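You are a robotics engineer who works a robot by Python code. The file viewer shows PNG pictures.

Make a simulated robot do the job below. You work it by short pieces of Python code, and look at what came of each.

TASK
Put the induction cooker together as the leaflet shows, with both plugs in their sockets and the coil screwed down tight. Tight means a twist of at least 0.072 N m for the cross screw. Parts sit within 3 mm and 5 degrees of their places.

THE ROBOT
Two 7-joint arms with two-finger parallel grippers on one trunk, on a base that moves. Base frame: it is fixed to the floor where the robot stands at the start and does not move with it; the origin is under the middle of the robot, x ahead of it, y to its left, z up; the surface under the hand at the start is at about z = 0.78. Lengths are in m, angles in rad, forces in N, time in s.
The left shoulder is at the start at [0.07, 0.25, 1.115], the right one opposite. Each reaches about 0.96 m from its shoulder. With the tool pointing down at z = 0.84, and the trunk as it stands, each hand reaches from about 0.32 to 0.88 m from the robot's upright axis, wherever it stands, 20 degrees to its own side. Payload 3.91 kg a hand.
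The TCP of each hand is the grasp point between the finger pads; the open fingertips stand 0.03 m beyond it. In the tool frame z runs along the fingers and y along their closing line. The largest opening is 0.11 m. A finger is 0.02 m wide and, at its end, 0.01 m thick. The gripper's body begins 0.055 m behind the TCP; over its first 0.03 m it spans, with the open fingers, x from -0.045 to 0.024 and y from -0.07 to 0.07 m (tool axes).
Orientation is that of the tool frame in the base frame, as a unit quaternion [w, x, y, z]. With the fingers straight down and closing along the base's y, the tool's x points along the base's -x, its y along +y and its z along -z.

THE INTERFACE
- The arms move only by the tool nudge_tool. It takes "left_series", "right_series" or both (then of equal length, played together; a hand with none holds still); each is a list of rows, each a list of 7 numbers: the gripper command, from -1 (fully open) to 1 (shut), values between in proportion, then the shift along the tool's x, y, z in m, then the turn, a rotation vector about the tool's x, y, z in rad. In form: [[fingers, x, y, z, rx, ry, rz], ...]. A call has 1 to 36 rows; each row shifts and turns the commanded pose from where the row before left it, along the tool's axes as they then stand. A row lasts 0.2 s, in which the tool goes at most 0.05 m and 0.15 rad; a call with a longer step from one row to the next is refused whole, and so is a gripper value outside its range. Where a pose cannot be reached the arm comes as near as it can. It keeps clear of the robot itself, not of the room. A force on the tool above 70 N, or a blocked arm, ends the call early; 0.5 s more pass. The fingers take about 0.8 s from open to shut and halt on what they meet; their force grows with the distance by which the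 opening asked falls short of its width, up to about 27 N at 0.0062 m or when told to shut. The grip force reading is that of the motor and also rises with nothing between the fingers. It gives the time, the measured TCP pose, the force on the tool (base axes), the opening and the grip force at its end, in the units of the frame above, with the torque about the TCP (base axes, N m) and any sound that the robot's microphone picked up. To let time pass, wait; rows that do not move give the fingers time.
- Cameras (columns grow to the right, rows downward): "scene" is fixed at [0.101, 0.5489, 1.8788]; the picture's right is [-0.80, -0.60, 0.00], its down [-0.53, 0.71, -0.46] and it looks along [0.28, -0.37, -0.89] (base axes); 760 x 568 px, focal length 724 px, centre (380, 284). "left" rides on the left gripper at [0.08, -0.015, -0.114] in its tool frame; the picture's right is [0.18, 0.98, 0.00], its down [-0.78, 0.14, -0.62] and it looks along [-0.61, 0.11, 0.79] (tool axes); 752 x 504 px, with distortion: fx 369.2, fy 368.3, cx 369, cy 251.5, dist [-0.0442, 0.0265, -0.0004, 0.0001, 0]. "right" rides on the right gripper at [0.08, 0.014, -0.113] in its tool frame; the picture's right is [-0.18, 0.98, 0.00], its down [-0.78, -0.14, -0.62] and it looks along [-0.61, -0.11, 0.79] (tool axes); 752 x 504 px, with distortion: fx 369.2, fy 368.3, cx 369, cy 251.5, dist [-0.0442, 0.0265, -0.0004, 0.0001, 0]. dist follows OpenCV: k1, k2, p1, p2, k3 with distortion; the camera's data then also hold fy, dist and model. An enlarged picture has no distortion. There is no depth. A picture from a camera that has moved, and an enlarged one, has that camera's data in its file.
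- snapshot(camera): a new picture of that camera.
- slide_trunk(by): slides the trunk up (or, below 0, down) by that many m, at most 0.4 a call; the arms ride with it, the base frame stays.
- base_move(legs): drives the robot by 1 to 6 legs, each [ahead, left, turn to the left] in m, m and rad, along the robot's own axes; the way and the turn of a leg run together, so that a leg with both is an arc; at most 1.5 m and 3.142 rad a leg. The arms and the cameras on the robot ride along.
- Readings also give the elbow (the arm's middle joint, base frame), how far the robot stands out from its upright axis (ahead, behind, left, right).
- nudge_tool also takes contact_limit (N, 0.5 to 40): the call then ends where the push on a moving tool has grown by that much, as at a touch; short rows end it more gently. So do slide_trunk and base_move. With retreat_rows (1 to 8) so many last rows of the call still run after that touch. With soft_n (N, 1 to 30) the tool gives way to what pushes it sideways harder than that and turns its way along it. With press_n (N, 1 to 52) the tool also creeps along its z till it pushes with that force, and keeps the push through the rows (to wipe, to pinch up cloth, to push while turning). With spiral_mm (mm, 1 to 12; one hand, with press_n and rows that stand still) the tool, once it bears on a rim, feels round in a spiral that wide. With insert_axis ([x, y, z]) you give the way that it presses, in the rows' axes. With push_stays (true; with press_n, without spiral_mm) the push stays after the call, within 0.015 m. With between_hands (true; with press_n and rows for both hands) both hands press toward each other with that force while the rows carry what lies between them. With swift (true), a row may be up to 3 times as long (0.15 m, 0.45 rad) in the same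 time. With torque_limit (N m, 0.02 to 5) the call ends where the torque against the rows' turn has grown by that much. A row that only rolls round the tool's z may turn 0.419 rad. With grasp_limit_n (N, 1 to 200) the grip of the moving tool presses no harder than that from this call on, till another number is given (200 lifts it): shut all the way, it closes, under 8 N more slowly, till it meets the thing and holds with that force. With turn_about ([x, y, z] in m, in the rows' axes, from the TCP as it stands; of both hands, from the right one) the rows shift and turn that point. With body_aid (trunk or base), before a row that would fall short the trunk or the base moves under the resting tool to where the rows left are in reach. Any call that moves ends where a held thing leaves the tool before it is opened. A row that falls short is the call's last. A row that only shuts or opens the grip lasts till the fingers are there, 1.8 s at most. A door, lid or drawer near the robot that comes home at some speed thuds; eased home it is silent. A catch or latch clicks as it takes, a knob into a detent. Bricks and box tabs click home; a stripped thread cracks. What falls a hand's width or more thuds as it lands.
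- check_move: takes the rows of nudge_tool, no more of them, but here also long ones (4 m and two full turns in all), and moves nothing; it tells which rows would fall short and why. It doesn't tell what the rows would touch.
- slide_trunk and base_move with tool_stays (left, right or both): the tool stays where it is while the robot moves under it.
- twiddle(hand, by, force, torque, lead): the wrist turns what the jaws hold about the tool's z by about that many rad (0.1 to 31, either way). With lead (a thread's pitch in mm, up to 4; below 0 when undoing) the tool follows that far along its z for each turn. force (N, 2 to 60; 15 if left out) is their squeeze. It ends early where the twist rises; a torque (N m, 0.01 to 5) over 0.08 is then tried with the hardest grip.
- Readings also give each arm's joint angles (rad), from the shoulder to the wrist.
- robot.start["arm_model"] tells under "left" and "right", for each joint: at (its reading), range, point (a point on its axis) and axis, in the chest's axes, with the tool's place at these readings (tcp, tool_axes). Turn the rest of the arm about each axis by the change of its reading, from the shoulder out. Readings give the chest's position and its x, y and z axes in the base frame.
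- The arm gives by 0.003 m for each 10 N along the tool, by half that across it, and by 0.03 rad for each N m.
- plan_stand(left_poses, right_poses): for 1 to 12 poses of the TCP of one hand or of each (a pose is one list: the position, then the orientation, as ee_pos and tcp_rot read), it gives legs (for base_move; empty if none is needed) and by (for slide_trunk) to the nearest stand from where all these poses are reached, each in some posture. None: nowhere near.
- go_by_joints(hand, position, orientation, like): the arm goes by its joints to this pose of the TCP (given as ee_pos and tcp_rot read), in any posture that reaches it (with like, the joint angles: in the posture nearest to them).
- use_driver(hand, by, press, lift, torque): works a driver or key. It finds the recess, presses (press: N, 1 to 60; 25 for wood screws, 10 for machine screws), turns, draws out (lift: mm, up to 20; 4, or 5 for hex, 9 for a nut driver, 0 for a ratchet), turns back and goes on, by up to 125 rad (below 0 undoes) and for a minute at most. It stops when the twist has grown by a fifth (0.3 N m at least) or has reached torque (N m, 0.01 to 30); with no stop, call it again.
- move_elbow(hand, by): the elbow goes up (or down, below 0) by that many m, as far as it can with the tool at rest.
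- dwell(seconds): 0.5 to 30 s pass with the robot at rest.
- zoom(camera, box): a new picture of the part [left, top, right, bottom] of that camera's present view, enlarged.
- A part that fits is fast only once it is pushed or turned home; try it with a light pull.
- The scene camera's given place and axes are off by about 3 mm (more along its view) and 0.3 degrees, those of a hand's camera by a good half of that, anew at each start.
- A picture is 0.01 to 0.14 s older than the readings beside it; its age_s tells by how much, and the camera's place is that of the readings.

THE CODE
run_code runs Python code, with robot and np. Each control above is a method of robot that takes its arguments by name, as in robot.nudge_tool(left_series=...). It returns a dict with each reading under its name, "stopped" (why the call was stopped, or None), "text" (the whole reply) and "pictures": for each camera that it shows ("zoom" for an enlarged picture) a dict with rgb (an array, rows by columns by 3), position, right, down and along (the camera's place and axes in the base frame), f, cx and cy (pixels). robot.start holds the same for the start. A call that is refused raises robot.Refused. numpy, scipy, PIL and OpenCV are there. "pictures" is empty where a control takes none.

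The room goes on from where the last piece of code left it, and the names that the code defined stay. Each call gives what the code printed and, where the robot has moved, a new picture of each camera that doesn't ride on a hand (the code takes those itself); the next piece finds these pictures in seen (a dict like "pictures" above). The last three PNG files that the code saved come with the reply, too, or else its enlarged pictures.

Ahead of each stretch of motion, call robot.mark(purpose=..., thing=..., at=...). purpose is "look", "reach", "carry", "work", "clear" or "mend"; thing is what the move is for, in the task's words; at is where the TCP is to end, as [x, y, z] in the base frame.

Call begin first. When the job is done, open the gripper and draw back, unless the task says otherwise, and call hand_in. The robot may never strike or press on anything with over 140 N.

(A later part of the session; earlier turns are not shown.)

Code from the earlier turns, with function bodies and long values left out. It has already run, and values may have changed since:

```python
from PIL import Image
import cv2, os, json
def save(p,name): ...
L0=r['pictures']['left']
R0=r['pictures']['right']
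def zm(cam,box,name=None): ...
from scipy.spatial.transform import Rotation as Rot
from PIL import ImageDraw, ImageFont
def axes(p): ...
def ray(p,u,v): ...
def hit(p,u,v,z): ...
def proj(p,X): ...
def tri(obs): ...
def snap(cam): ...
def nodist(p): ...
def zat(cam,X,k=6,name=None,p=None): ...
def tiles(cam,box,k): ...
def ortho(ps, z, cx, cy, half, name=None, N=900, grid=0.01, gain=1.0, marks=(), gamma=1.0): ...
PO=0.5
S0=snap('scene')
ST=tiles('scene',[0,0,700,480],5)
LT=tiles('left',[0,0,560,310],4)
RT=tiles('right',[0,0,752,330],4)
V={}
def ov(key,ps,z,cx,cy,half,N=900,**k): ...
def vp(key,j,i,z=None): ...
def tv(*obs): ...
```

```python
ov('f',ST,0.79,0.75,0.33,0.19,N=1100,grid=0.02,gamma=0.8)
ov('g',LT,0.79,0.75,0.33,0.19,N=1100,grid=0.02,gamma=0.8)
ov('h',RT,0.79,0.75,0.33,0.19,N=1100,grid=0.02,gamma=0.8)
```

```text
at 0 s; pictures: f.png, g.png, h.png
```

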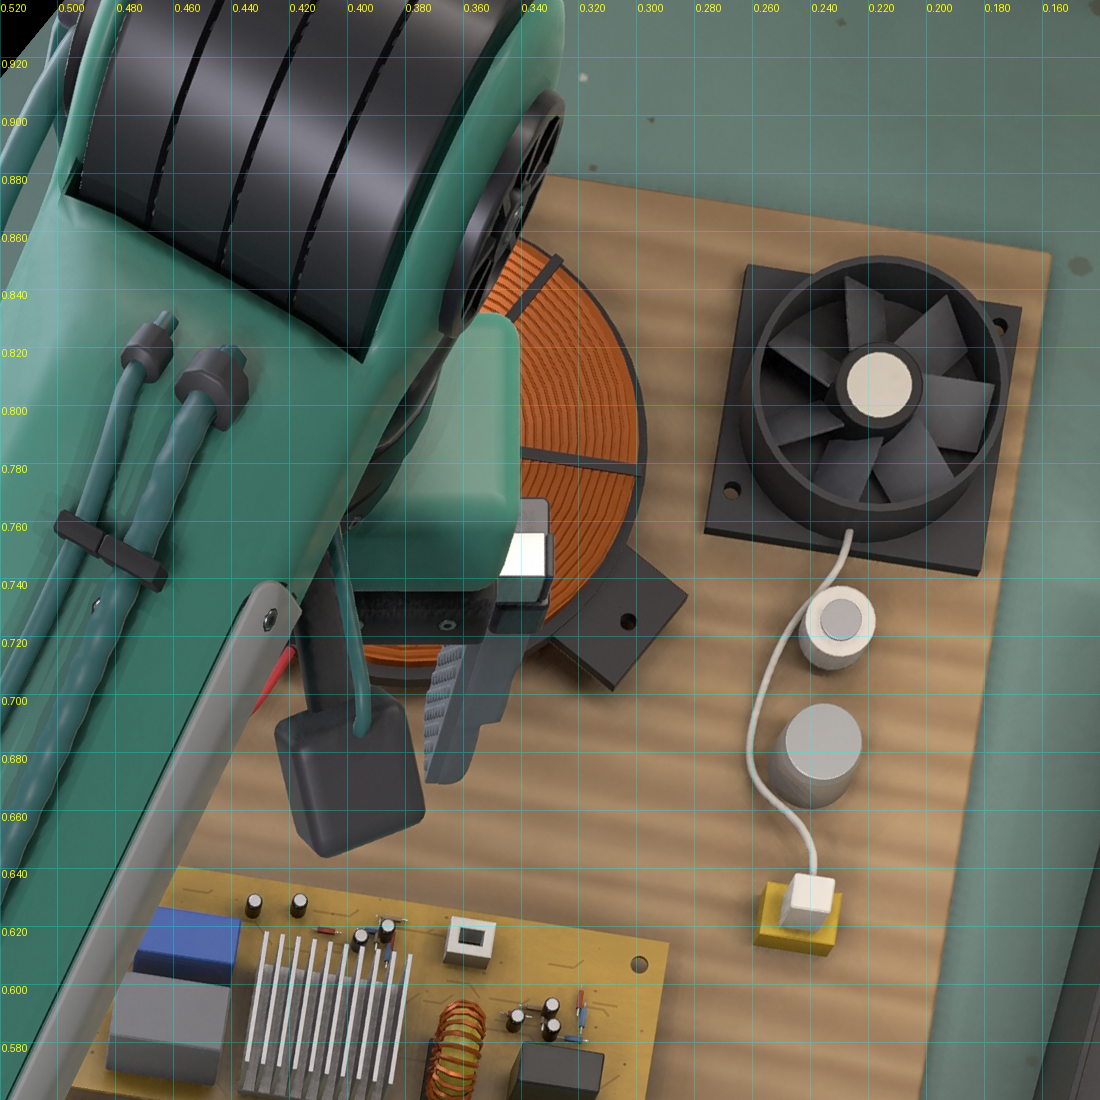

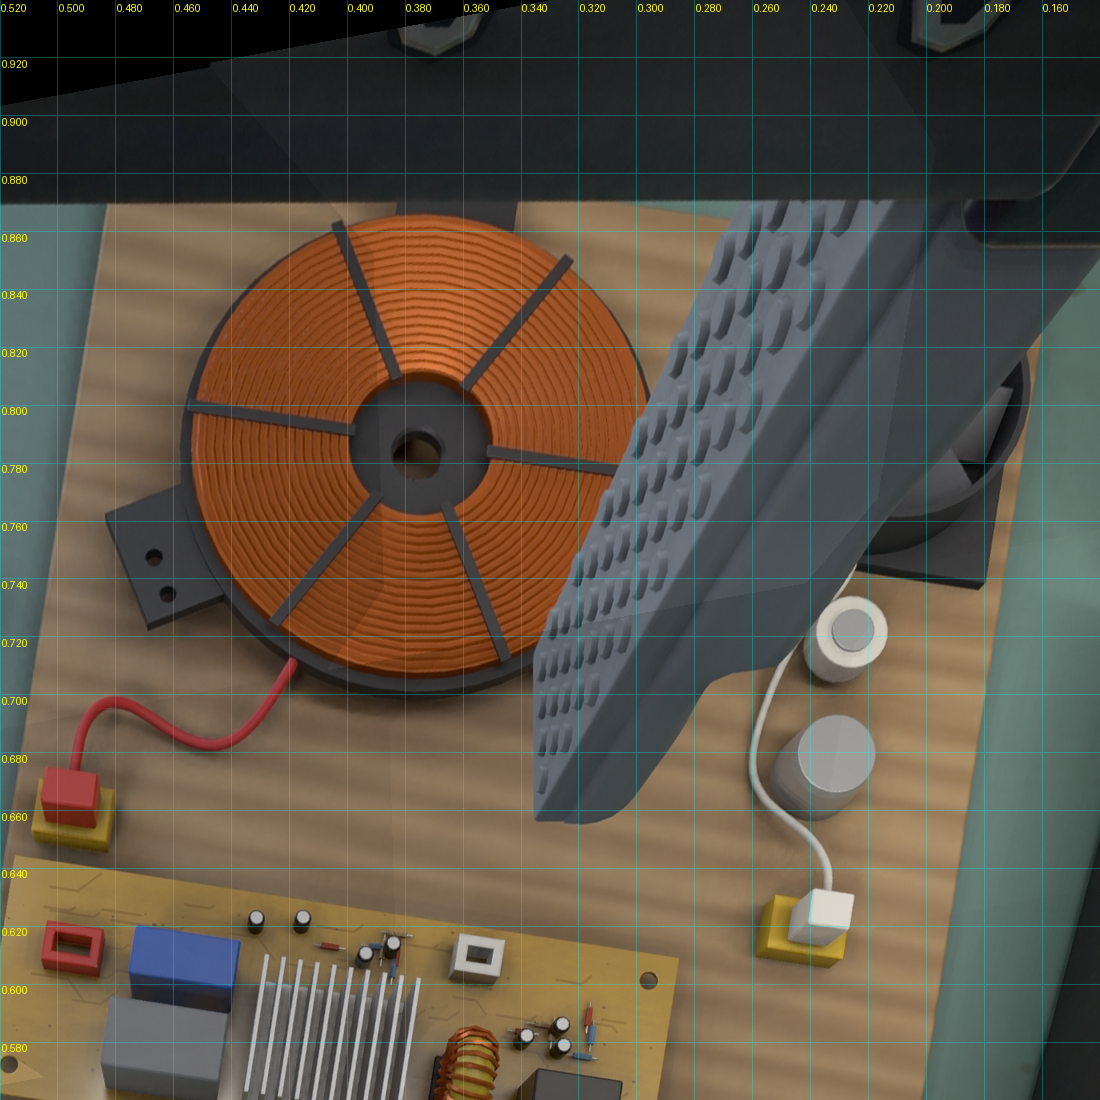

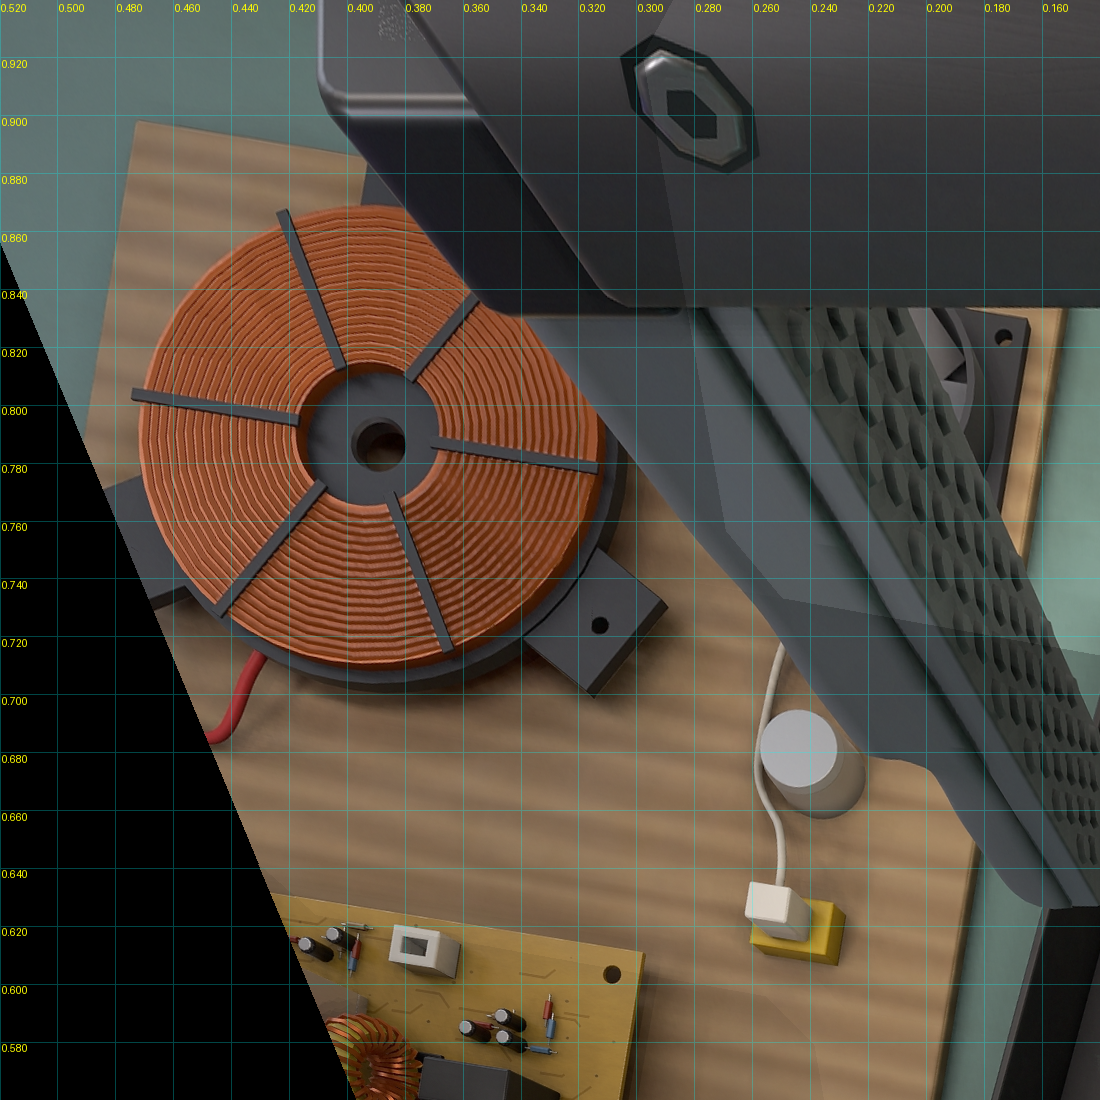

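```python
print('spoke top', tv(('g',189,405),('h',132,394)), tv(('g',337,222),('h',282,211)), tv(('g',506,660),('h',449,651)),tv(('g',353,430),('h',298,420)))
print('hole top', tv(('g',418,452),('h',378,446)))
print('wood corner/edge')
print('holder corner', tv(('g',775,897),('h',761,900)))
print('tab hole',tv(('f',628,621),('h',600,625)),'tab corner',tv(('f',688,595),('h',668,606)))
print('fan hole',tv(('f',999,326),('h',1003,337)), 'fan corner', tv(('f',1021,307),('h',1030,320)))
print('wood corner',tv(('f',1051,254),('h',1064,270)))
C=[ # correspondences
 [('a',746,353),('b',751,367),('c',745,362)],
 [('a',776,331),('b',781,345),('c',778,341)],
 [('a',739,568),('b',745,582),('c',741,578)],
 [('a',598,309),('b',604,323),('c',571,319)],
 [('a',709,444),('b',723,467),('c',641,459)],
 [('a',945,265),('b',957,279),('c',926,275)],
 [('a',656,395),('b',663,411),('c',634,404)],
 [('a',487,314),('b',492,329),('c',462,322)],
 [('a',121,607),('b',124,621)],
 [('a',400,610),('b',403,649)],
 [('a',511,344),('b',517,365)],
 [('f',824,741),('g',837,753),('h',799,748)],
 [('f',841,619),('g',853,629)],
 [('f',628,621),('h',600,625)],
 [('f',1021,307),('h',1030,320)],
 [('f',559,258),('g',570,259)],
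 [('g',189,405),('h',132,394)],
 [('g',337,222),('h',282,211)],
 [('d',667,195),('e',638,201)],
 [('d',370,495),('e',326,514)],
 [('d',777,603),('e',752,627)],
 [('d',628,278),('e',631,289)],
 [('d',778,514),('e',780,525)],
 [('d',257,628),('e',256,638)],
 [('d',702,398),('e',706,409)],
 [('d',343,92),('e',320,95)],
 [('d',973,258),('e',979,270)],
 [('d',709,193),('e',674,197)],
 [('d',387,521),('e',333,544)],
 [('d',773,753),('e',765,772)],
]
camof={'a':'S','d':'S','f':'S','b':'L','g':'L','c':'R','e':'R','h':'R'}
PIC={'S':S0,'L':L0,'R':R0}
from scipy.optimize import least_squares
def ba(C):
    X0=np.array([tv(*c)[0] for c in C])
    obs=[]
    for n,c in enumerate(C):
        for k,j,i in c:
            d=vp(k,j,i)-V[k]['o']; obs.append((n,'SLR'.index(camof[k]),V[k]['o'],d/np.linalg.norm(d)))
    def f(x):
        cam=x[:18].reshape(3,6); X=x[18:].reshape(-1,3); r=[]
        for n,c,o,d in obs:
            dd=Rot.from_rotvec(cam[c,3:]).apply(d); e=X[n]-(o+cam[c,:3]); r+=list(np.cross(e,dd)/0.0004)
        r+=list(cam[0,:3]/0.003)+list(cam[0,3:]/0.004)
        for c in(1,2): r+=list(cam[c,:3]/0.0013)+list(cam[c,3:]/0.0025)
        return np.array(r)
    s=least_squares(f,np.r_[np.zeros(18),X0.ravel()],x_scale=0.001)
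    return s.x[:18].reshape(3,6),s.x[18:].reshape(-1,3),s.fun
cam,X,res=ba(C); print(cam); print(np.sqrt((res**2).mean()))
for c,x in zip(C,X): print(c[0],x)
```

```text
spoke top (array([0.7867, 0.4549, 0.8076]), [0.9, 0.9]) (array([0.8478, 0.4057, 0.8072]), [0.8, 0.8]) (array([0.7017, 0.3499, 0.808 ]), [0.7, 0.7]) (array([0.7786, 0.4005, 0.8072]), [0.8, 0.8])
hole top (array([0.7743, 0.3781, 0.8028]), [0.4, 0.4])
wood corner/edge
holder corner (array([0.6275, 0.2547, 0.7946]), [0.6, 0.6])
tab hole (array([0.718 , 0.3057, 0.8005]), [1.2, 1.2]) tab corner (array([0.7276, 0.2848, 0.7977]), [2.1, 2.1])
fan hole (array([0.828 , 0.1745, 0.787 ]), [1.2, 1.2]) fan corner (array([0.8364, 0.1659, 0.7844]), [1.2, 1.2])
wood corner (array([0.8564, 0.1547, 0.782 ]), [1.2, 1.2])
[[-0.0013 -0.0003  0.0003 -0.0003  0.0018 -0.0019]
 [ 0.0002 -0.0002 -0.0001  0.0008 -0.0008 -0.0011]
 [ 0.      0.0003  0.0001 -0.0008  0.0007  0.0016]]
0.21312770632733136
('a', 746, 353) [0.5975 0.3004 0.8019]
('a', 776, 331) [0.6051 0.2901 0.801 ]
('a', 739, 568) [0.5263 0.3023 0.801 ]
('a', 598, 309) [0.6083 0.3513 0.8103]
('a', 709, 444) [0.5577 0.3177 0.8243]
('a', 945, 265) [0.6229 0.2364 0.8097]
('a', 656, 395) [0.5806 0.3317 0.8089]
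('a', 487, 314) [0.6073 0.3876 0.8091]
('a', 121, 607) [0.5132 0.5084 0.8026]
('a', 400, 610) [0.4992 0.4197 0.8362]
('a', 511, 344) [0.5898 0.3823 0.8249]
('f', 824, 741) [0.6731 0.2375 0.8026]
('f', 841, 619) [0.7158 0.2311 0.8009]
('f', 628, 621) [0.7142 0.3043 0.8025]
('f', 1021, 307) [0.8302 0.1652 0.7885]
('f', 559, 258) [0.8339 0.3287 0.8082]
('g', 189, 405) [0.7858 0.4547 0.8083]
('g', 337, 222) [0.8467 0.4056 0.8079]
('d', 667, 195) [ 0.6613 -0.0123  0.8151]
('d', 370, 495) [0.5447 0.1035 0.8155]
('d', 777, 603) [ 0.5029 -0.0549  0.8151]
('d', 628, 278) [ 0.6437 -0.012   0.786 ]
('d', 778, 514) [ 0.5493 -0.0715  0.7865]
('d', 257, 628) [0.5038 0.1369 0.7876]
('d', 702, 398) [ 0.5963 -0.0422  0.7848]
('d', 343, 92) [0.7087 0.1086 0.8029]
('d', 973, 258) [ 0.6536 -0.1525  0.7819]
('d', 709, 193) [ 0.6584 -0.0248  0.8222]
('d', 387, 521) [0.5319 0.0996 0.822 ]
('d', 773, 753) [ 0.4503 -0.0635  0.7972]
at 0 s; pictures: none, as the robot has not moved
```

```python
from scipy.spatial.transform import Slerp
R00=Rot.from_matrix(np.diag([-1.,1,-1]))
def Rz(d): return Rot.from_euler('z',d,degrees=True)
def down(yaw,tilt=0,roll=0): return Rz(yaw)*R00*Rot.from_euler('y',tilt,degrees=True)*Rot.from_euler('x',roll,degrees=True)
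def q2R(q): return Rot.from_quat([q[1],q[2],q[3],q[0]])
def R2q(R): x,y,z,w=R.as_quat(); return [float(w),float(x),float(y),float(z)]
ST_=dict(robot.start); GR={'left':-1.0,'right':-1.0}
def upd(r):
    for k,v in r.items():
        if k not in('pictures',): ST_[k]=v
    return r
def pose(h): return np.array(ST_[h+'_ee_pos'],float),q2R(ST_[h+'_tcp_rot'])
def gw(w): return float(np.clip(1-2*w/0.11,-1,1))
def yawof(R): 
    x=R.apply([-1,0,0]); return np.degrees(np.arctan2(x[1],x[0]))
def dense(p0,R0,g0,wps,rnd=0.04):
    P=[np.array(p0,float)];Rs=[R0];G=[g0]
    for w in wps:
        P.append(np.array(w[0],float)); Rs.append(w[1] if len(w)>1 and w[1] is not None else Rs[-1]); G.append(w[2] if len(w)>2 and w[2] is not None else G[-1])
    n=len(P)-1; s=np.linspace(0,n,200*n+1); P=np.array(P)
    pos=np.stack([np.interp(s,range(n+1),P[:,k]) for k in range(3)],-1)
    for k in range(1,n):
        la,lb=np.linalg.norm(P[k]-P[k-1]),np.linalg.norm(P[k+1]-P[k])
        if min(la,lb)<1e-4 or rnd<=0: continue
        a,b=min(0.5,rnd/la),min(0.5,rnd/lb)
        A,B=P[k]+(P[k-1]-P[k])*a,P[k]+(P[k+1]-P[k])*b
        m=(s>=k-a)&(s<=k+b); t=np.where(s[m]<k,0.5*(s[m]-(k-a))/a,0.5+0.5*(s[m]-k)/b)[:,None]
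        pos[m]=(1-t)**2*A+2*t*(1-t)*P[k]+t*t*B
    return s,pos,Slerp(range(n+1),Rot.concatenate(Rs))(s),np.interp(s,range(n+1),G)
def rows_for(h,wps,v=0.04,w=0.12,n=None,rnd=0.04,start=None,ease=True):
    p0,R0=start or pose(h)
    s,pos,Rs,G=dense(p0,R0,GR[h],wps,rnd)
    dl=np.linalg.norm(np.diff(pos,axis=0),axis=1)/v; da=(Rs[:-1].inv()*Rs[1:]).magnitude()/w
    c=np.r_[0,np.cumsum(np.maximum(np.maximum(dl,da),1e-7))]
    def prof(N):
        if not ease or N<3: wt=np.ones(N)
        else:
            k=np.arange(N); wt=np.minimum(1,np.minimum((k+1)/2.5,(N-k)/3.0))
        return wt
    N=n or 1
    if not n:
        while prof(N).sum()<c[-1]-1e-6: N+=1
    wt=prof(N); cc=np.cumsum(wt)/wt.sum()*c[-1]
    si=np.clip(np.interp(cc,c,s),0,s[-1]); si[-1]=s[-1]
    Pn=np.stack([np.interp(si,s,pos[:,k]) for k in range(3)],-1); Rn=Slerp(s,Rs)(si); Gn=np.interp(si,s,G)
    rows=[];p,R=p0,R0
    for k in range(N):
        rows.append([float(Gn[k])]+[float(x) for x in R.inv().apply(Pn[k]-p)]+[float(x) for x in (R.inv()*Rn[k]).as_rotvec()]); p,R=Pn[k],Rn[k]
    return rows
def build(left=None,right=None,**k):
    d={h:w for h,w in(('left',left),('right',right)) if w is not None}
    rs={h:rows_for(h,w,**k) for h,w in d.items()}
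    N=max(len(x) for x in rs.values()); k=dict(k); k['n']=N
    return {h+'_series':rows_for(h,w,**k) for h,w in d.items()}
def show(r,hs=('left','right')):
    print('t',r.get('t'),'stopped:',r['stopped'])
    for h in hs:
        p,R=pose(h); print(h,p,'yaw %.2f'%yawof(R),'z',R.apply([0,0,1]),'F',r.get(h+'_force'),'T',r.get(h+'_torque'),'w',r.get(h+'_width'),'g',r.get(h+'_gripper_force'))
    ex=[l for l in r['text'].split('\n') if not any(l.startswith(x) for x in('t:','left_','right_','trunk travel','robot x','stands out','chest '))]
    if ex: print('|'.join(ex))
def go(left=None,right=None,opt={},hold=0,**k):
    b=build(left,right,**k)
    for h in b: b[h]+=[[b[h][-1][0],0,0,0,0,0,0]]*hold
    r=upd(robot.nudge_tool(**b,**opt))
    for h in b: GR[h[:-7]]=b[h][-1][0]
    show(r,[h[:-7] for h in b]); return r
def chk(left=None,right=None,**k):
    b=build(left,right,**k); print('rows',len(list(b.values())[0])); r=robot.check_move(**b); print(r['text']); return r
def grip(h,w=None,n=1,**opt):
    g=1.0 if w is None else gw(w)
    r=upd(robot.nudge_tool(**{h+'_series':[[g,0,0,0,0,0,0]]*n},**opt)); GR[h]=g; show(r,[h]); return r
hs=np.mean([vp('b',*q,z=0.825) for q in[(364,341),(517,365),(343,478),(497,502)]],0); print('heatsink',hs)
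for q in[(364,341),(517,365),(343,478),(497,502)]: print(vp('b',*q,z=0.825))
Rpark=down(75,-20); print(Rpark.as_matrix())
camp=np.array([0.40,-0.31,1.12]); Ppark=camp-Rpark.apply([0.08,0.014,-0.113]); print(Ppark)
chk(left=[([hs[0],hs[1],0.93],down(81.1),gw(0.07))],right=[(Ppark,Rpark)])
```

```text
heatsink [0.5715 0.4098 0.825 ]
[0.5968 0.4306 0.825 ]
[0.5893 0.3826 0.825 ]
[0.5538 0.4372 0.825 ]
[0.5463 0.3889 0.825 ]
[[-0.2432 -0.9659  0.0885]
 [-0.9077  0.2588  0.3304]
 [-0.342   0.     -0.9397]]
[ 0.443  -0.2037  1.0412]
rows 14
right hand would fall short: row 13, 14 (row 13: joint 6, 7 at its end (1 is at the shoulder); short by 0.013 m and 0.07 rad; another posture of the arm reaches the last pose; with body_aid the robot looks for a place from which the rows are in reach)
at 0 s; pictures: scene
```

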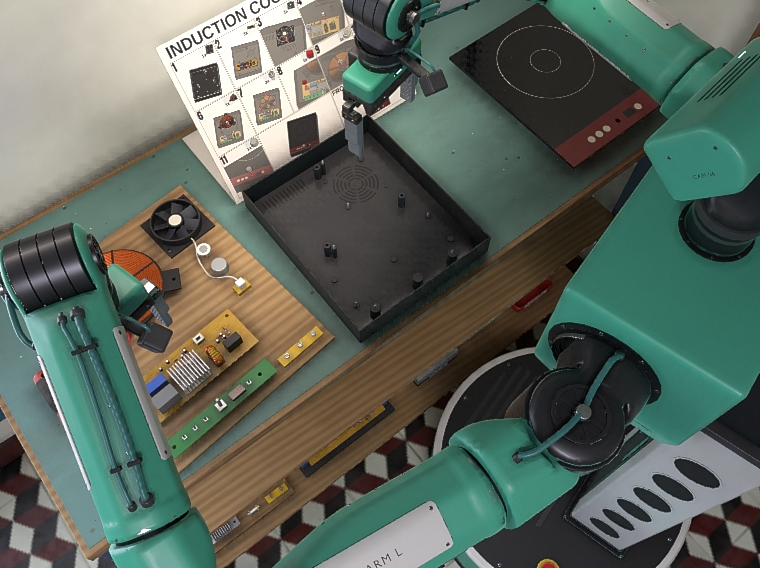

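```python
AM=robot.start['arm_model']
def fk(h,q,full=False):
    m=AM[h]; R=np.eye(3); t=np.zeros(3); pts=[]
    for k in range(7):
        a=np.array(m['axis'][k]);a=a/np.linalg.norm(a);p=np.array(m['point'][k]); pts.append(R@p+t)
        Rk=Rot.from_rotvec(a*(q[k]-m['at'][k])).as_matrix()
        t=t+R@(p-Rk@p); R=R@Rk
    C=np.array(ST_['chest axes']).T; c=np.array(ST_['chest position'])
    P=c+C@(R@np.array(m['tcp'])+t); Q=Rot.from_matrix(C@R@np.array(m['tool_axes']).T)
    return (P,Q,np.array([c+C@x for x in pts])) if full else (P,Q)
def ik(h,P,Q,q0=None):
    q0=np.array(ST_[h+'_joint angles'] if q0 is None else q0,float); rg=np.array(AM[h]['range']); lo,hi=rg[:,0]+0.02,rg[:,1]-0.02
    def f(q):
        p,R=fk(h,q); return np.r_[(p-P)*100,(R*Q.inv()).as_rotvec()*30,(q-q0)*0.1]
    s=least_squares(f,np.clip(q0,lo+1e-3,hi-1e-3),bounds=(lo,hi)); return s.x,float(np.linalg.norm(s.fun[:6]))
print(fk('left',ST_['left_joint angles'])[0],fk('right',ST_['right_joint angles'])[0])
CAMT={}
for h,p in(('left',L0),('right',R0)):
    P,Q=pose(h); CAMT[h]=(Q.inv().apply(np.array(p['position'])-P),Q.inv().as_matrix()@axes(p)); print(CAMT[h])
def vcam(h,P,Q):
    A=Q.as_matrix()@CAMT[h][1]; d=dict(L0); d.update(position=P+Q.apply(CAMT[h][0]),right=A[:,0],down=A[:,1],along=A[:,2]); return d
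shell=np.array([[0.41,0.195,0.83],[0.335,-0.075,0.83],[0.655,-0.16,0.83],[0.73,0.11,0.83]])
pins=np.array([[0.445,0.152,0.79],[0.45,-0.064,0.79],[0.408,0.15,0.82],[0.363,-0.015,0.82],[0.661,-0.012,0.82],[0.545,0.1035,0.82],[0.503,-0.055,0.82],[0.577,0.006,0.79],[0.623,-0.092,0.79],[0.48,0.13,0.8]])
ims=[]
for camp,yaw,tilt,roll in[((0.36,-0.25,1.12),35,-15,0),((0.38,-0.27,1.12),35,-15,-15),((0.38,-0.29,1.12),30,-10,-25),((0.38,-0.29,1.12),30,-10,25)]:
    Q=down(yaw,tilt,roll);P=np.array(camp)-Q.apply(CAMT['right'][0]); c=vcam('right',P,Q)
    im=Image.fromarray(R0['rgb']); d=ImageDraw.Draw(im); uv=proj(c,shell); d.line([tuple(x) for x in uv]+[tuple(uv[0])],fill=(255,255,0),width=2)
    for u,v in proj(c,pins): d.ellipse([u-3,v-3,u+3,v+3],fill=(255,0,0))
    ims.append(np.array(im)); print(P,Q.apply([0,0,1]),ik('right',P,Q))
Image.fromarray(np.vstack([np.hstack(ims[:2]),np.hstack(ims[2:])])).save('o1.png')
```

```text
[0.5215 0.4716 1.1104] [0.4976 0.0036 1.0991]
(array([ 0.0805, -0.0125, -0.1133]), array([[ 0.1769, -0.7747, -0.6071],
       [ 0.9842,  0.1394,  0.1088],
       [ 0.0003, -0.6168,  0.7871]]))
(array([ 0.0794,  0.0153, -0.1137]), array([[-0.18  , -0.7758, -0.6048],
       [ 0.9837, -0.1424, -0.11  ],
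       [-0.0008, -0.6147,  0.7888]]))
[ 0.4557 -0.2017  1.0308] [ 0.212   0.1485 -0.9659] (array([ 1.4045,  0.9393, -1.0545,  2.2781, -1.5689,  1.7247, -2.4518]), 0.0006827698689644263)
[ 0.4586 -0.1972  1.0307] [ 0.0563  0.3554 -0.933 ] (array([ 1.2617,  0.9619, -0.9132,  2.1907, -1.4008,  1.6381, -2.577 ]), 0.0007772411891061349)
[ 0.4471 -0.2118  1.0259] [-0.075   0.4447 -0.8925] (array([ 1.1721,  1.0115, -0.8442,  2.1519, -1.256 ,  1.6235, -2.5633]), 0.0008329532337161502)
[ 0.4932 -0.2962  1.0387] [ 0.3476 -0.2873 -0.8925] (array([ 1.6035,  1.0135, -1.3127,  2.2508, -1.8381,  1.9281, -2.4983]), 0.0006465891024561592)
at 0 s; pictures: o1.png
```

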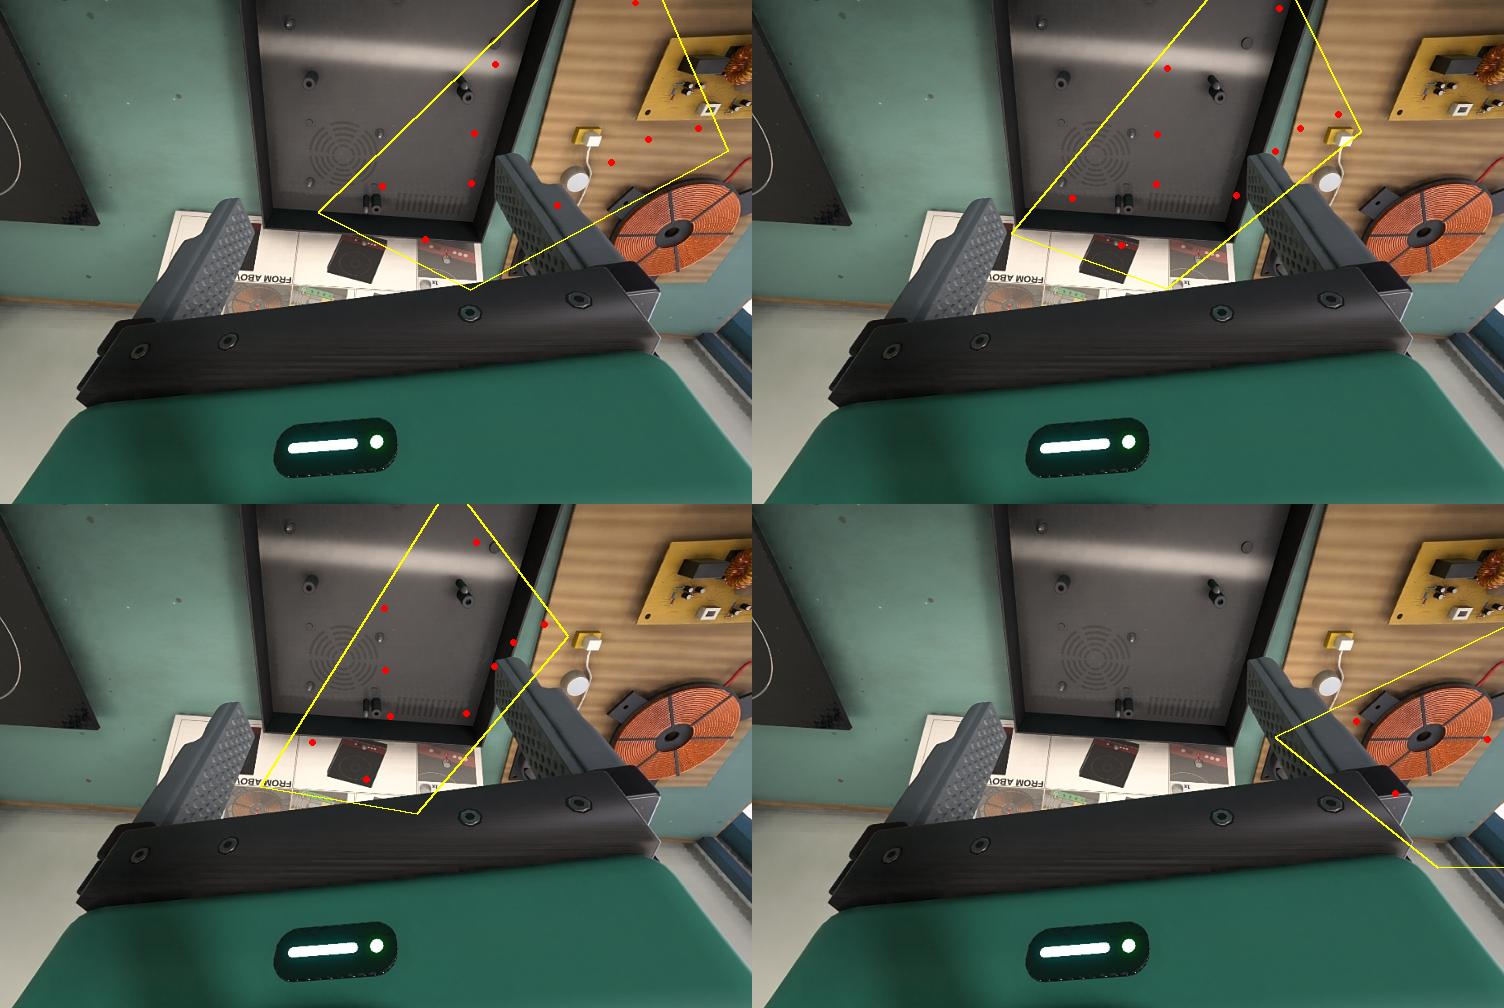

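```python
ims=[]
for camp,yaw,tilt,roll in[((0.38,-0.28,1.12),52,-12,-15),((0.35,-0.27,1.12),52,-12,-15),((0.36,-0.28,1.14),52,-10,-18),((0.34,-0.25,1.14),50,-8,-15)]:
    Q=down(yaw,tilt,roll);P=np.array(camp)-Q.apply(CAMT['right'][0]); c=vcam('right',P,Q)
    im=Image.fromarray(R0['rgb']); d=ImageDraw.Draw(im); uv=proj(c,shell); d.line([tuple(x) for x in uv]+[tuple(uv[0])],fill=(255,255,0),width=2)
    for u,v in proj(c,pins): d.ellipse([u-3,v-3,u+3,v+3],fill=(255,0,0))
    ims.append(np.array(im)); print(P,Q.apply([0,0,1]),ik('right',P,Q)); chk(right=[(P,Q)])
Image.fromarray(np.vstack([np.hstack(ims[:2]),np.hstack(ims[2:])])).save('o1.png')
```

```text
[ 0.4309 -0.1912  1.0252] [-0.0803  0.3176 -0.9448] (array([ 1.2123,  0.9053, -0.8605,  2.1988, -1.3172,  1.7558, -2.7853]), 0.0008329557533270955)
rows 11
every row is in reach
[ 0.4009 -0.1812  1.0252] [-0.0803  0.3176 -0.9448] (array([ 1.2018,  0.903 , -0.841 ,  2.285 , -1.2999,  1.7465, -2.6999]), 0.0008619240167857796)
rows 11
every row is in reach
[ 0.404  -0.1903  1.0427] [-0.1418  0.3204 -0.9366] (array([ 1.1847,  0.8761, -0.7672,  2.2305, -1.2235,  1.8279, -2.6982]), 0.0008270079427961666)
rows 11
every row is in reach
[ 0.3895 -0.1682  1.0384] [-0.1119  0.2693 -0.9565] (array([ 1.2382,  0.8222, -0.8325,  2.2841, -1.2607,  1.8282, -2.5548]), 0.0007389037159456159)
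rows 10
every row is in reach
at 0 s; pictures: scene, o1.png
```

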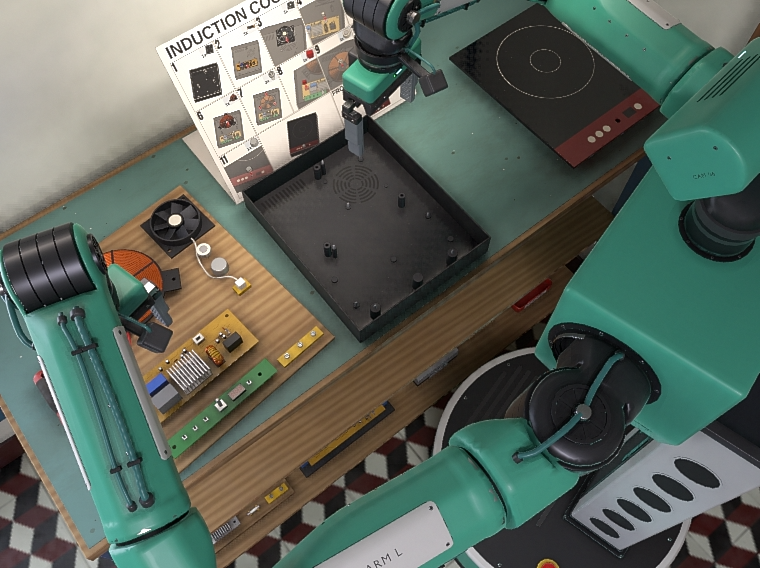

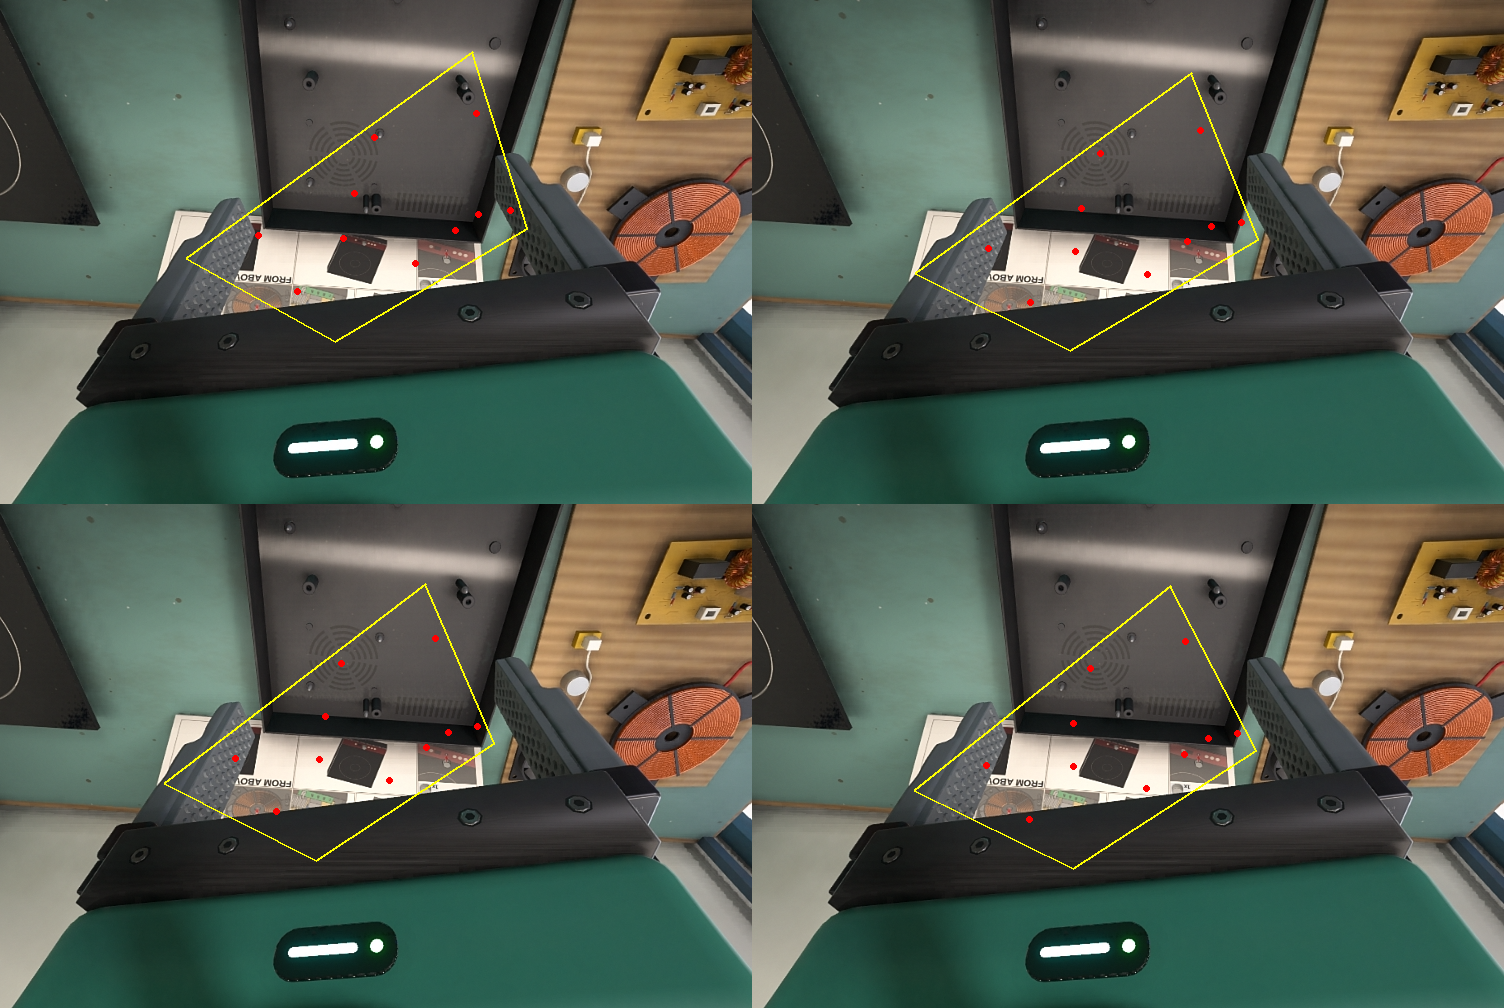

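```python
Rpark=down(52,-18,-15);Ppark=np.array([0.38,-0.285,1.13])-Rpark.apply(CAMT['right'][0]); print(Ppark)
PL=np.array([hs[0],hs[1],0.90])
robot.mark(purpose='reach',thing='main board',at=[float(hs[0]),float(hs[1]),0.842])
r=go(left=[(PL,down(81.1),gw(0.066))],right=[(Ppark,Rpark)])
print(r['text'])
L1=snap('left');R1=snap('right');save(L1,'l.png');save(R1,'r.png')
zm('scene',[310,0,470,120],'z1.png')
```

```text
[ 0.4366 -0.1888  1.0463]
t 3.0 stopped: stopped in row 13 (right hand): the arm was blocked (forearm on something outside); the commanded pose is now the measured one
left [0.5638 0.4218 0.9328] yaw 68.56 z [-0.0056  0.0011 -1.    ] F [0.4, 0.7, 0.2] T [-0.01, 0.02, 0.0] w 0.0667 g 0.0
right [ 0.4459 -0.1567  1.0545] yaw 44.49 z [ 0.0064  0.341  -0.94  ] F [0.5, 0.0, -0.1] T [0.01, 0.0, -0.02] w 0.11 g 0.1
left joints allow a turn about the tool's z of: [4.712, -1.222]|right joints allow a turn about the tool's z of: [5.76, -0.349]|the right forearm leant on something, up to 21 N|stops so far: 1|stopped in row 13 (right hand): the arm was blocked (forearm on something outside); the commanded pose is now the measured one
t: 3.0
left_ee_pos: [0.5638, 0.4218, 0.9328]
left_tcp_rot: [-0.002, -0.563, 0.826, 0.002]
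left_force: [0.4, 0.7, 0.2]
left_torque: [-0.01, 0.02, 0.0]
left_width: 0.0667
left_gripper_force: 0.0
left_joint angles: [1.4, 1.164, -1.335, 1.77, 1.52, -1.663, 1.791]
left_elbow: [0.2443, 0.6109, 1.0936]
right_ee_pos: [0.4459, -0.1567, 1.0545]
right_tcp_rot: [0.071, -0.387, 0.906, 0.158]
right_force: [0.5, 0.0, -0.1]
right_torque: [0.01, 0.0, -0.02]
right_width: 0.11
right_gripper_force: 0.1
right_joint angles: [1.497, 0.908, -1.129, 2.194, -1.299, 1.567, -2.627]
right_elbow: [0.3279, -0.5512, 1.1078]
left joints allow a turn about the tool's z of: [4.712, -1.222]
right joints allow a turn about the tool's z of: [5.76, -0.349]
the right forearm leant on something, up to 21 N
trunk travel left (down, up): [-0.554, 0.386]
robot x, y, heading: [0.0026, 0.0011, 0.0]
stands out: [0.625, 0.29, 0.688, 0.631]
chest position: [0.0039, 0.0016, 1.1175]
chest axes: [[1.0, 0.0001, -0.004], [-0.0001, 1.0, -0.0016], [0.004, 0.0016, 1.0]]
stops so far: 1
stopped in row 13 (right hand): the arm was blocked (forearm on something outside); the commanded pose is now the measured one
at 3 s; pictures: scene, l.png, r.png, z1.png
```

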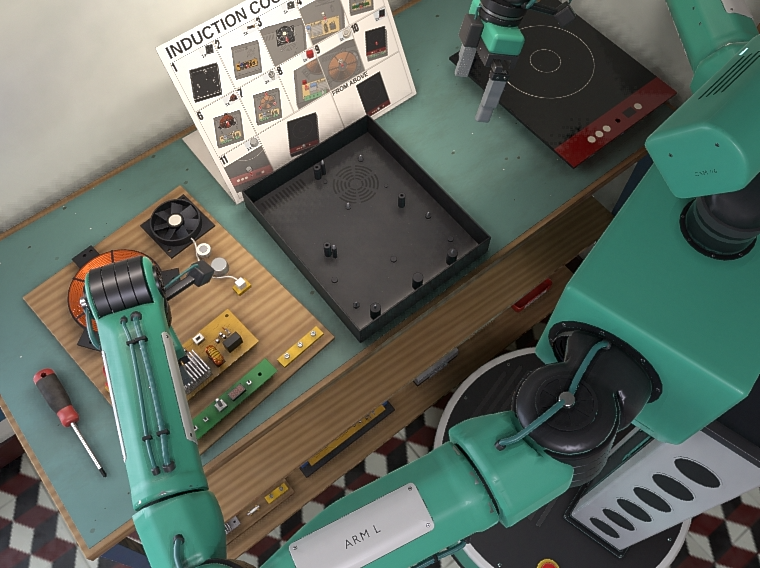

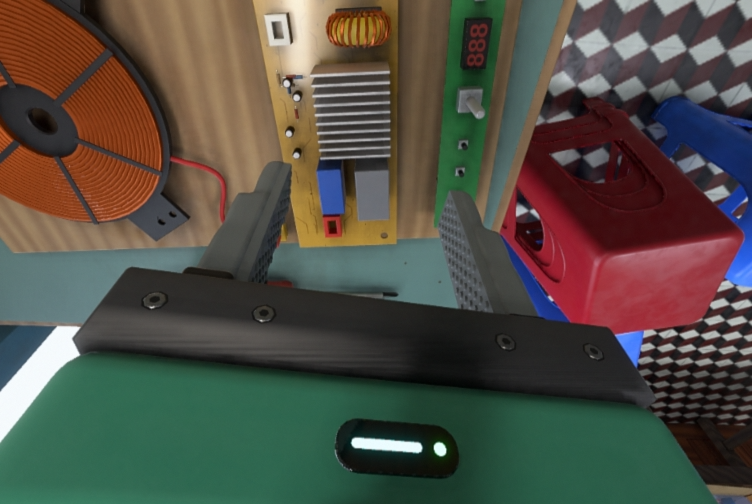

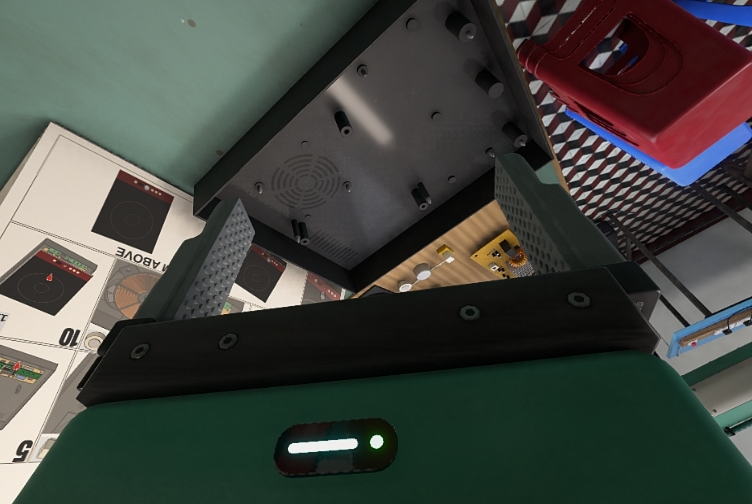

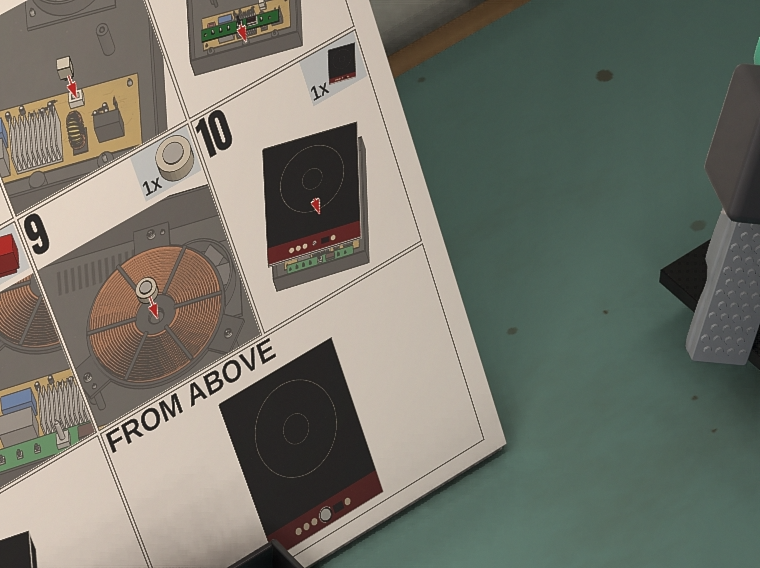

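```python
zm('scene',[520,0,760,180],'z1.png')
S1=snap('scene')
ov('a',S1,0.78,0.45,-0.35,0.35,N=900,grid=0.05)
print(proj(S1,np.array(ST_['right_elbow'])))
print(fk('right',ST_['right_joint angles'],True)[2])
zm('right',[0,280,200,470],'z2.png')
```

```text
[682.5038 -60.491 ]
[[ 0.0697 -0.1746  1.1178]
 [ 0.0697 -0.2502  1.1178]
 [ 0.1434 -0.3448  1.1124]
 [ 0.33   -0.5544  1.1071]
 [ 0.3776 -0.4528  1.1498]
 [ 0.4391 -0.2234  1.2328]
 [ 0.4397 -0.2045  1.1811]]
at 3 s; pictures: z1.png, a.png, z2.png
```

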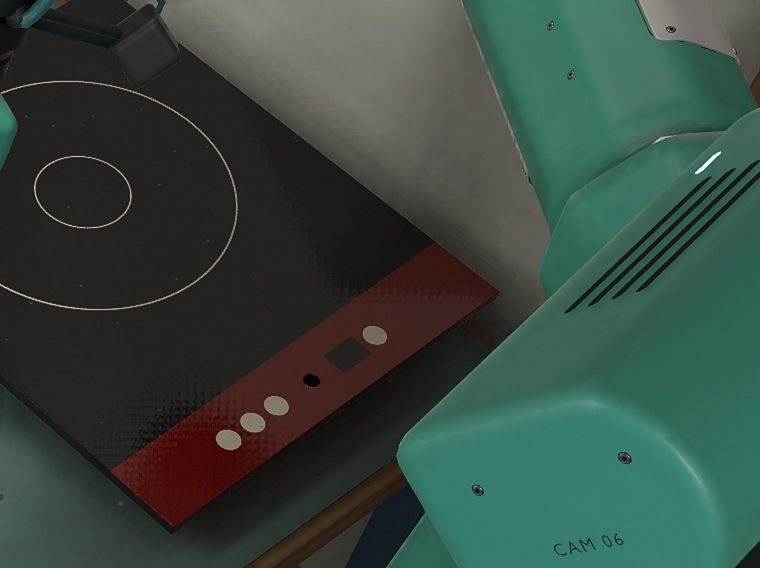

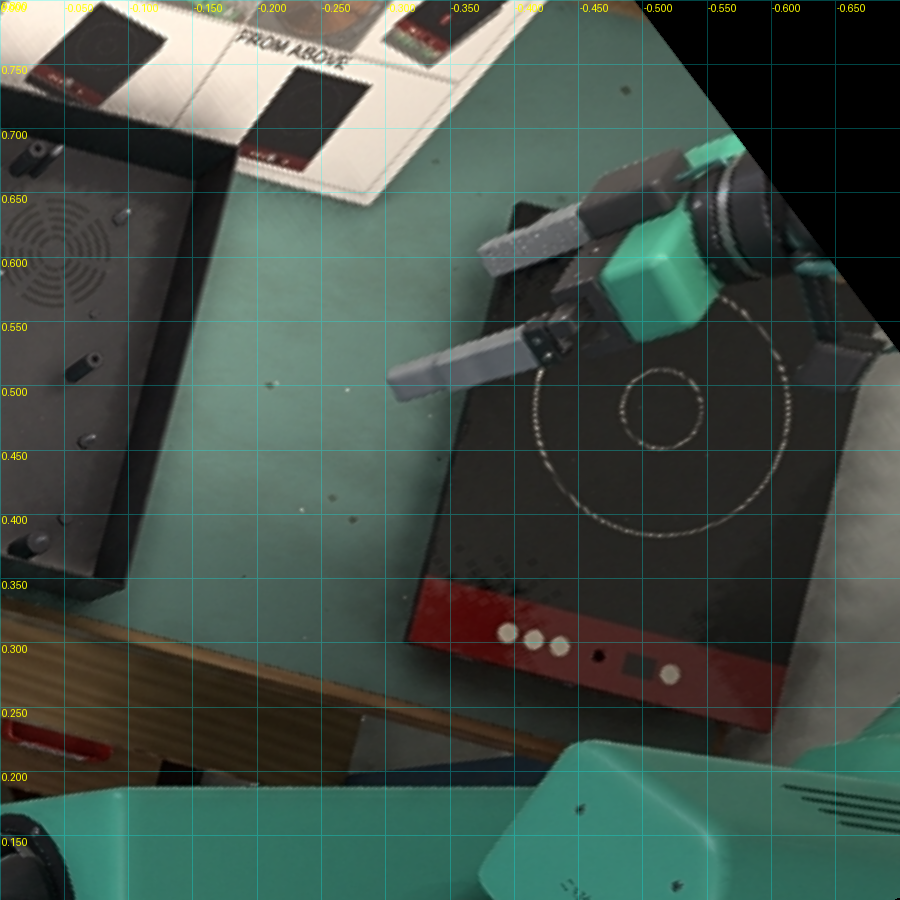

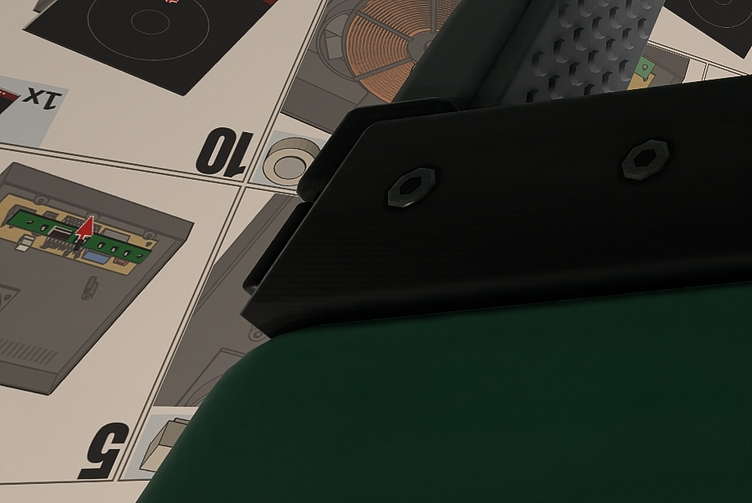

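```python
robot.mark(purpose='mend',thing='right elbow off the wall',at=[float(x) for x in pose('right')[0]])
r=upd(robot.move_elbow(hand='right',by=-0.1)); show(r); print(r['right_elbow'],r['right_joint angles'])
```

```text
t 4.3 stopped: None
left [0.5646 0.4202 0.9334] yaw 68.40 z [-0.0056  0.0011 -1.    ] F [-0.1, 0.6, 0.9] T [-0.01, 0.0, -0.01] w 0.0667 g 0.1
right [ 0.4447 -0.157   1.0536] yaw 44.40 z [ 0.0075  0.3395 -0.9406] F [-0.5, -0.6, -0.6] T [0.0, 0.01, 0.0] w 0.11 g 0.0
the right forearm leant on something, up to 10 N|stops so far: 1
[0.3555, -0.5128, 1.0193] [1.176, 0.745, -0.73, 2.196, -1.417, 1.848, -2.562]
at 4 s; pictures: scene
```

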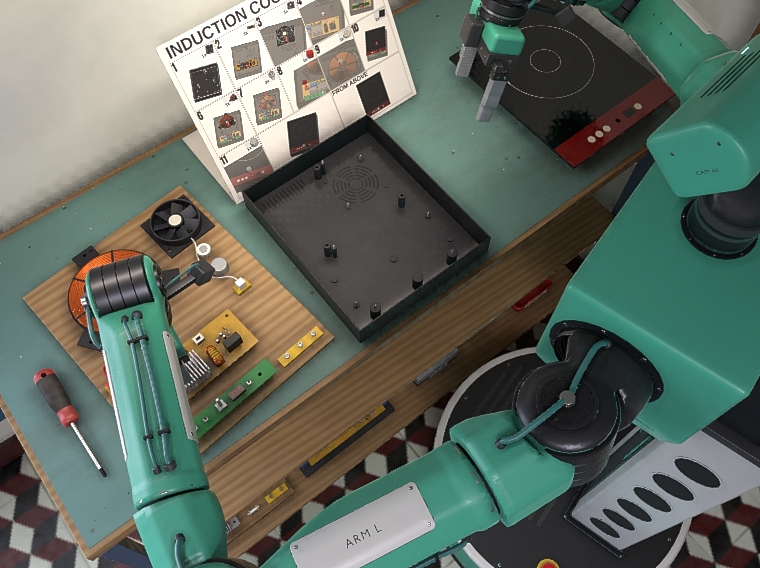

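```python
L1=snap('left');R1=snap('right')
LT1=tiles('left',[0,0,560,290],4); RT1=tiles('right',[180,0,580,310],5)
ST1=tiles('scene',[0,100,500,480],5)
ov('i',RT1,0.785,0.54,0.02,0.22,N=1100,grid=0.02,gamma=0.7)
ov('j',LT1,0.8,0.58,0.43,0.16,N=960,grid=0.02)
ov('k',ST1,0.8,0.72,0.48,0.22,N=1100,grid=0.02)
```

```text
at 4 s; pictures: i.png, j.png, k.png
```

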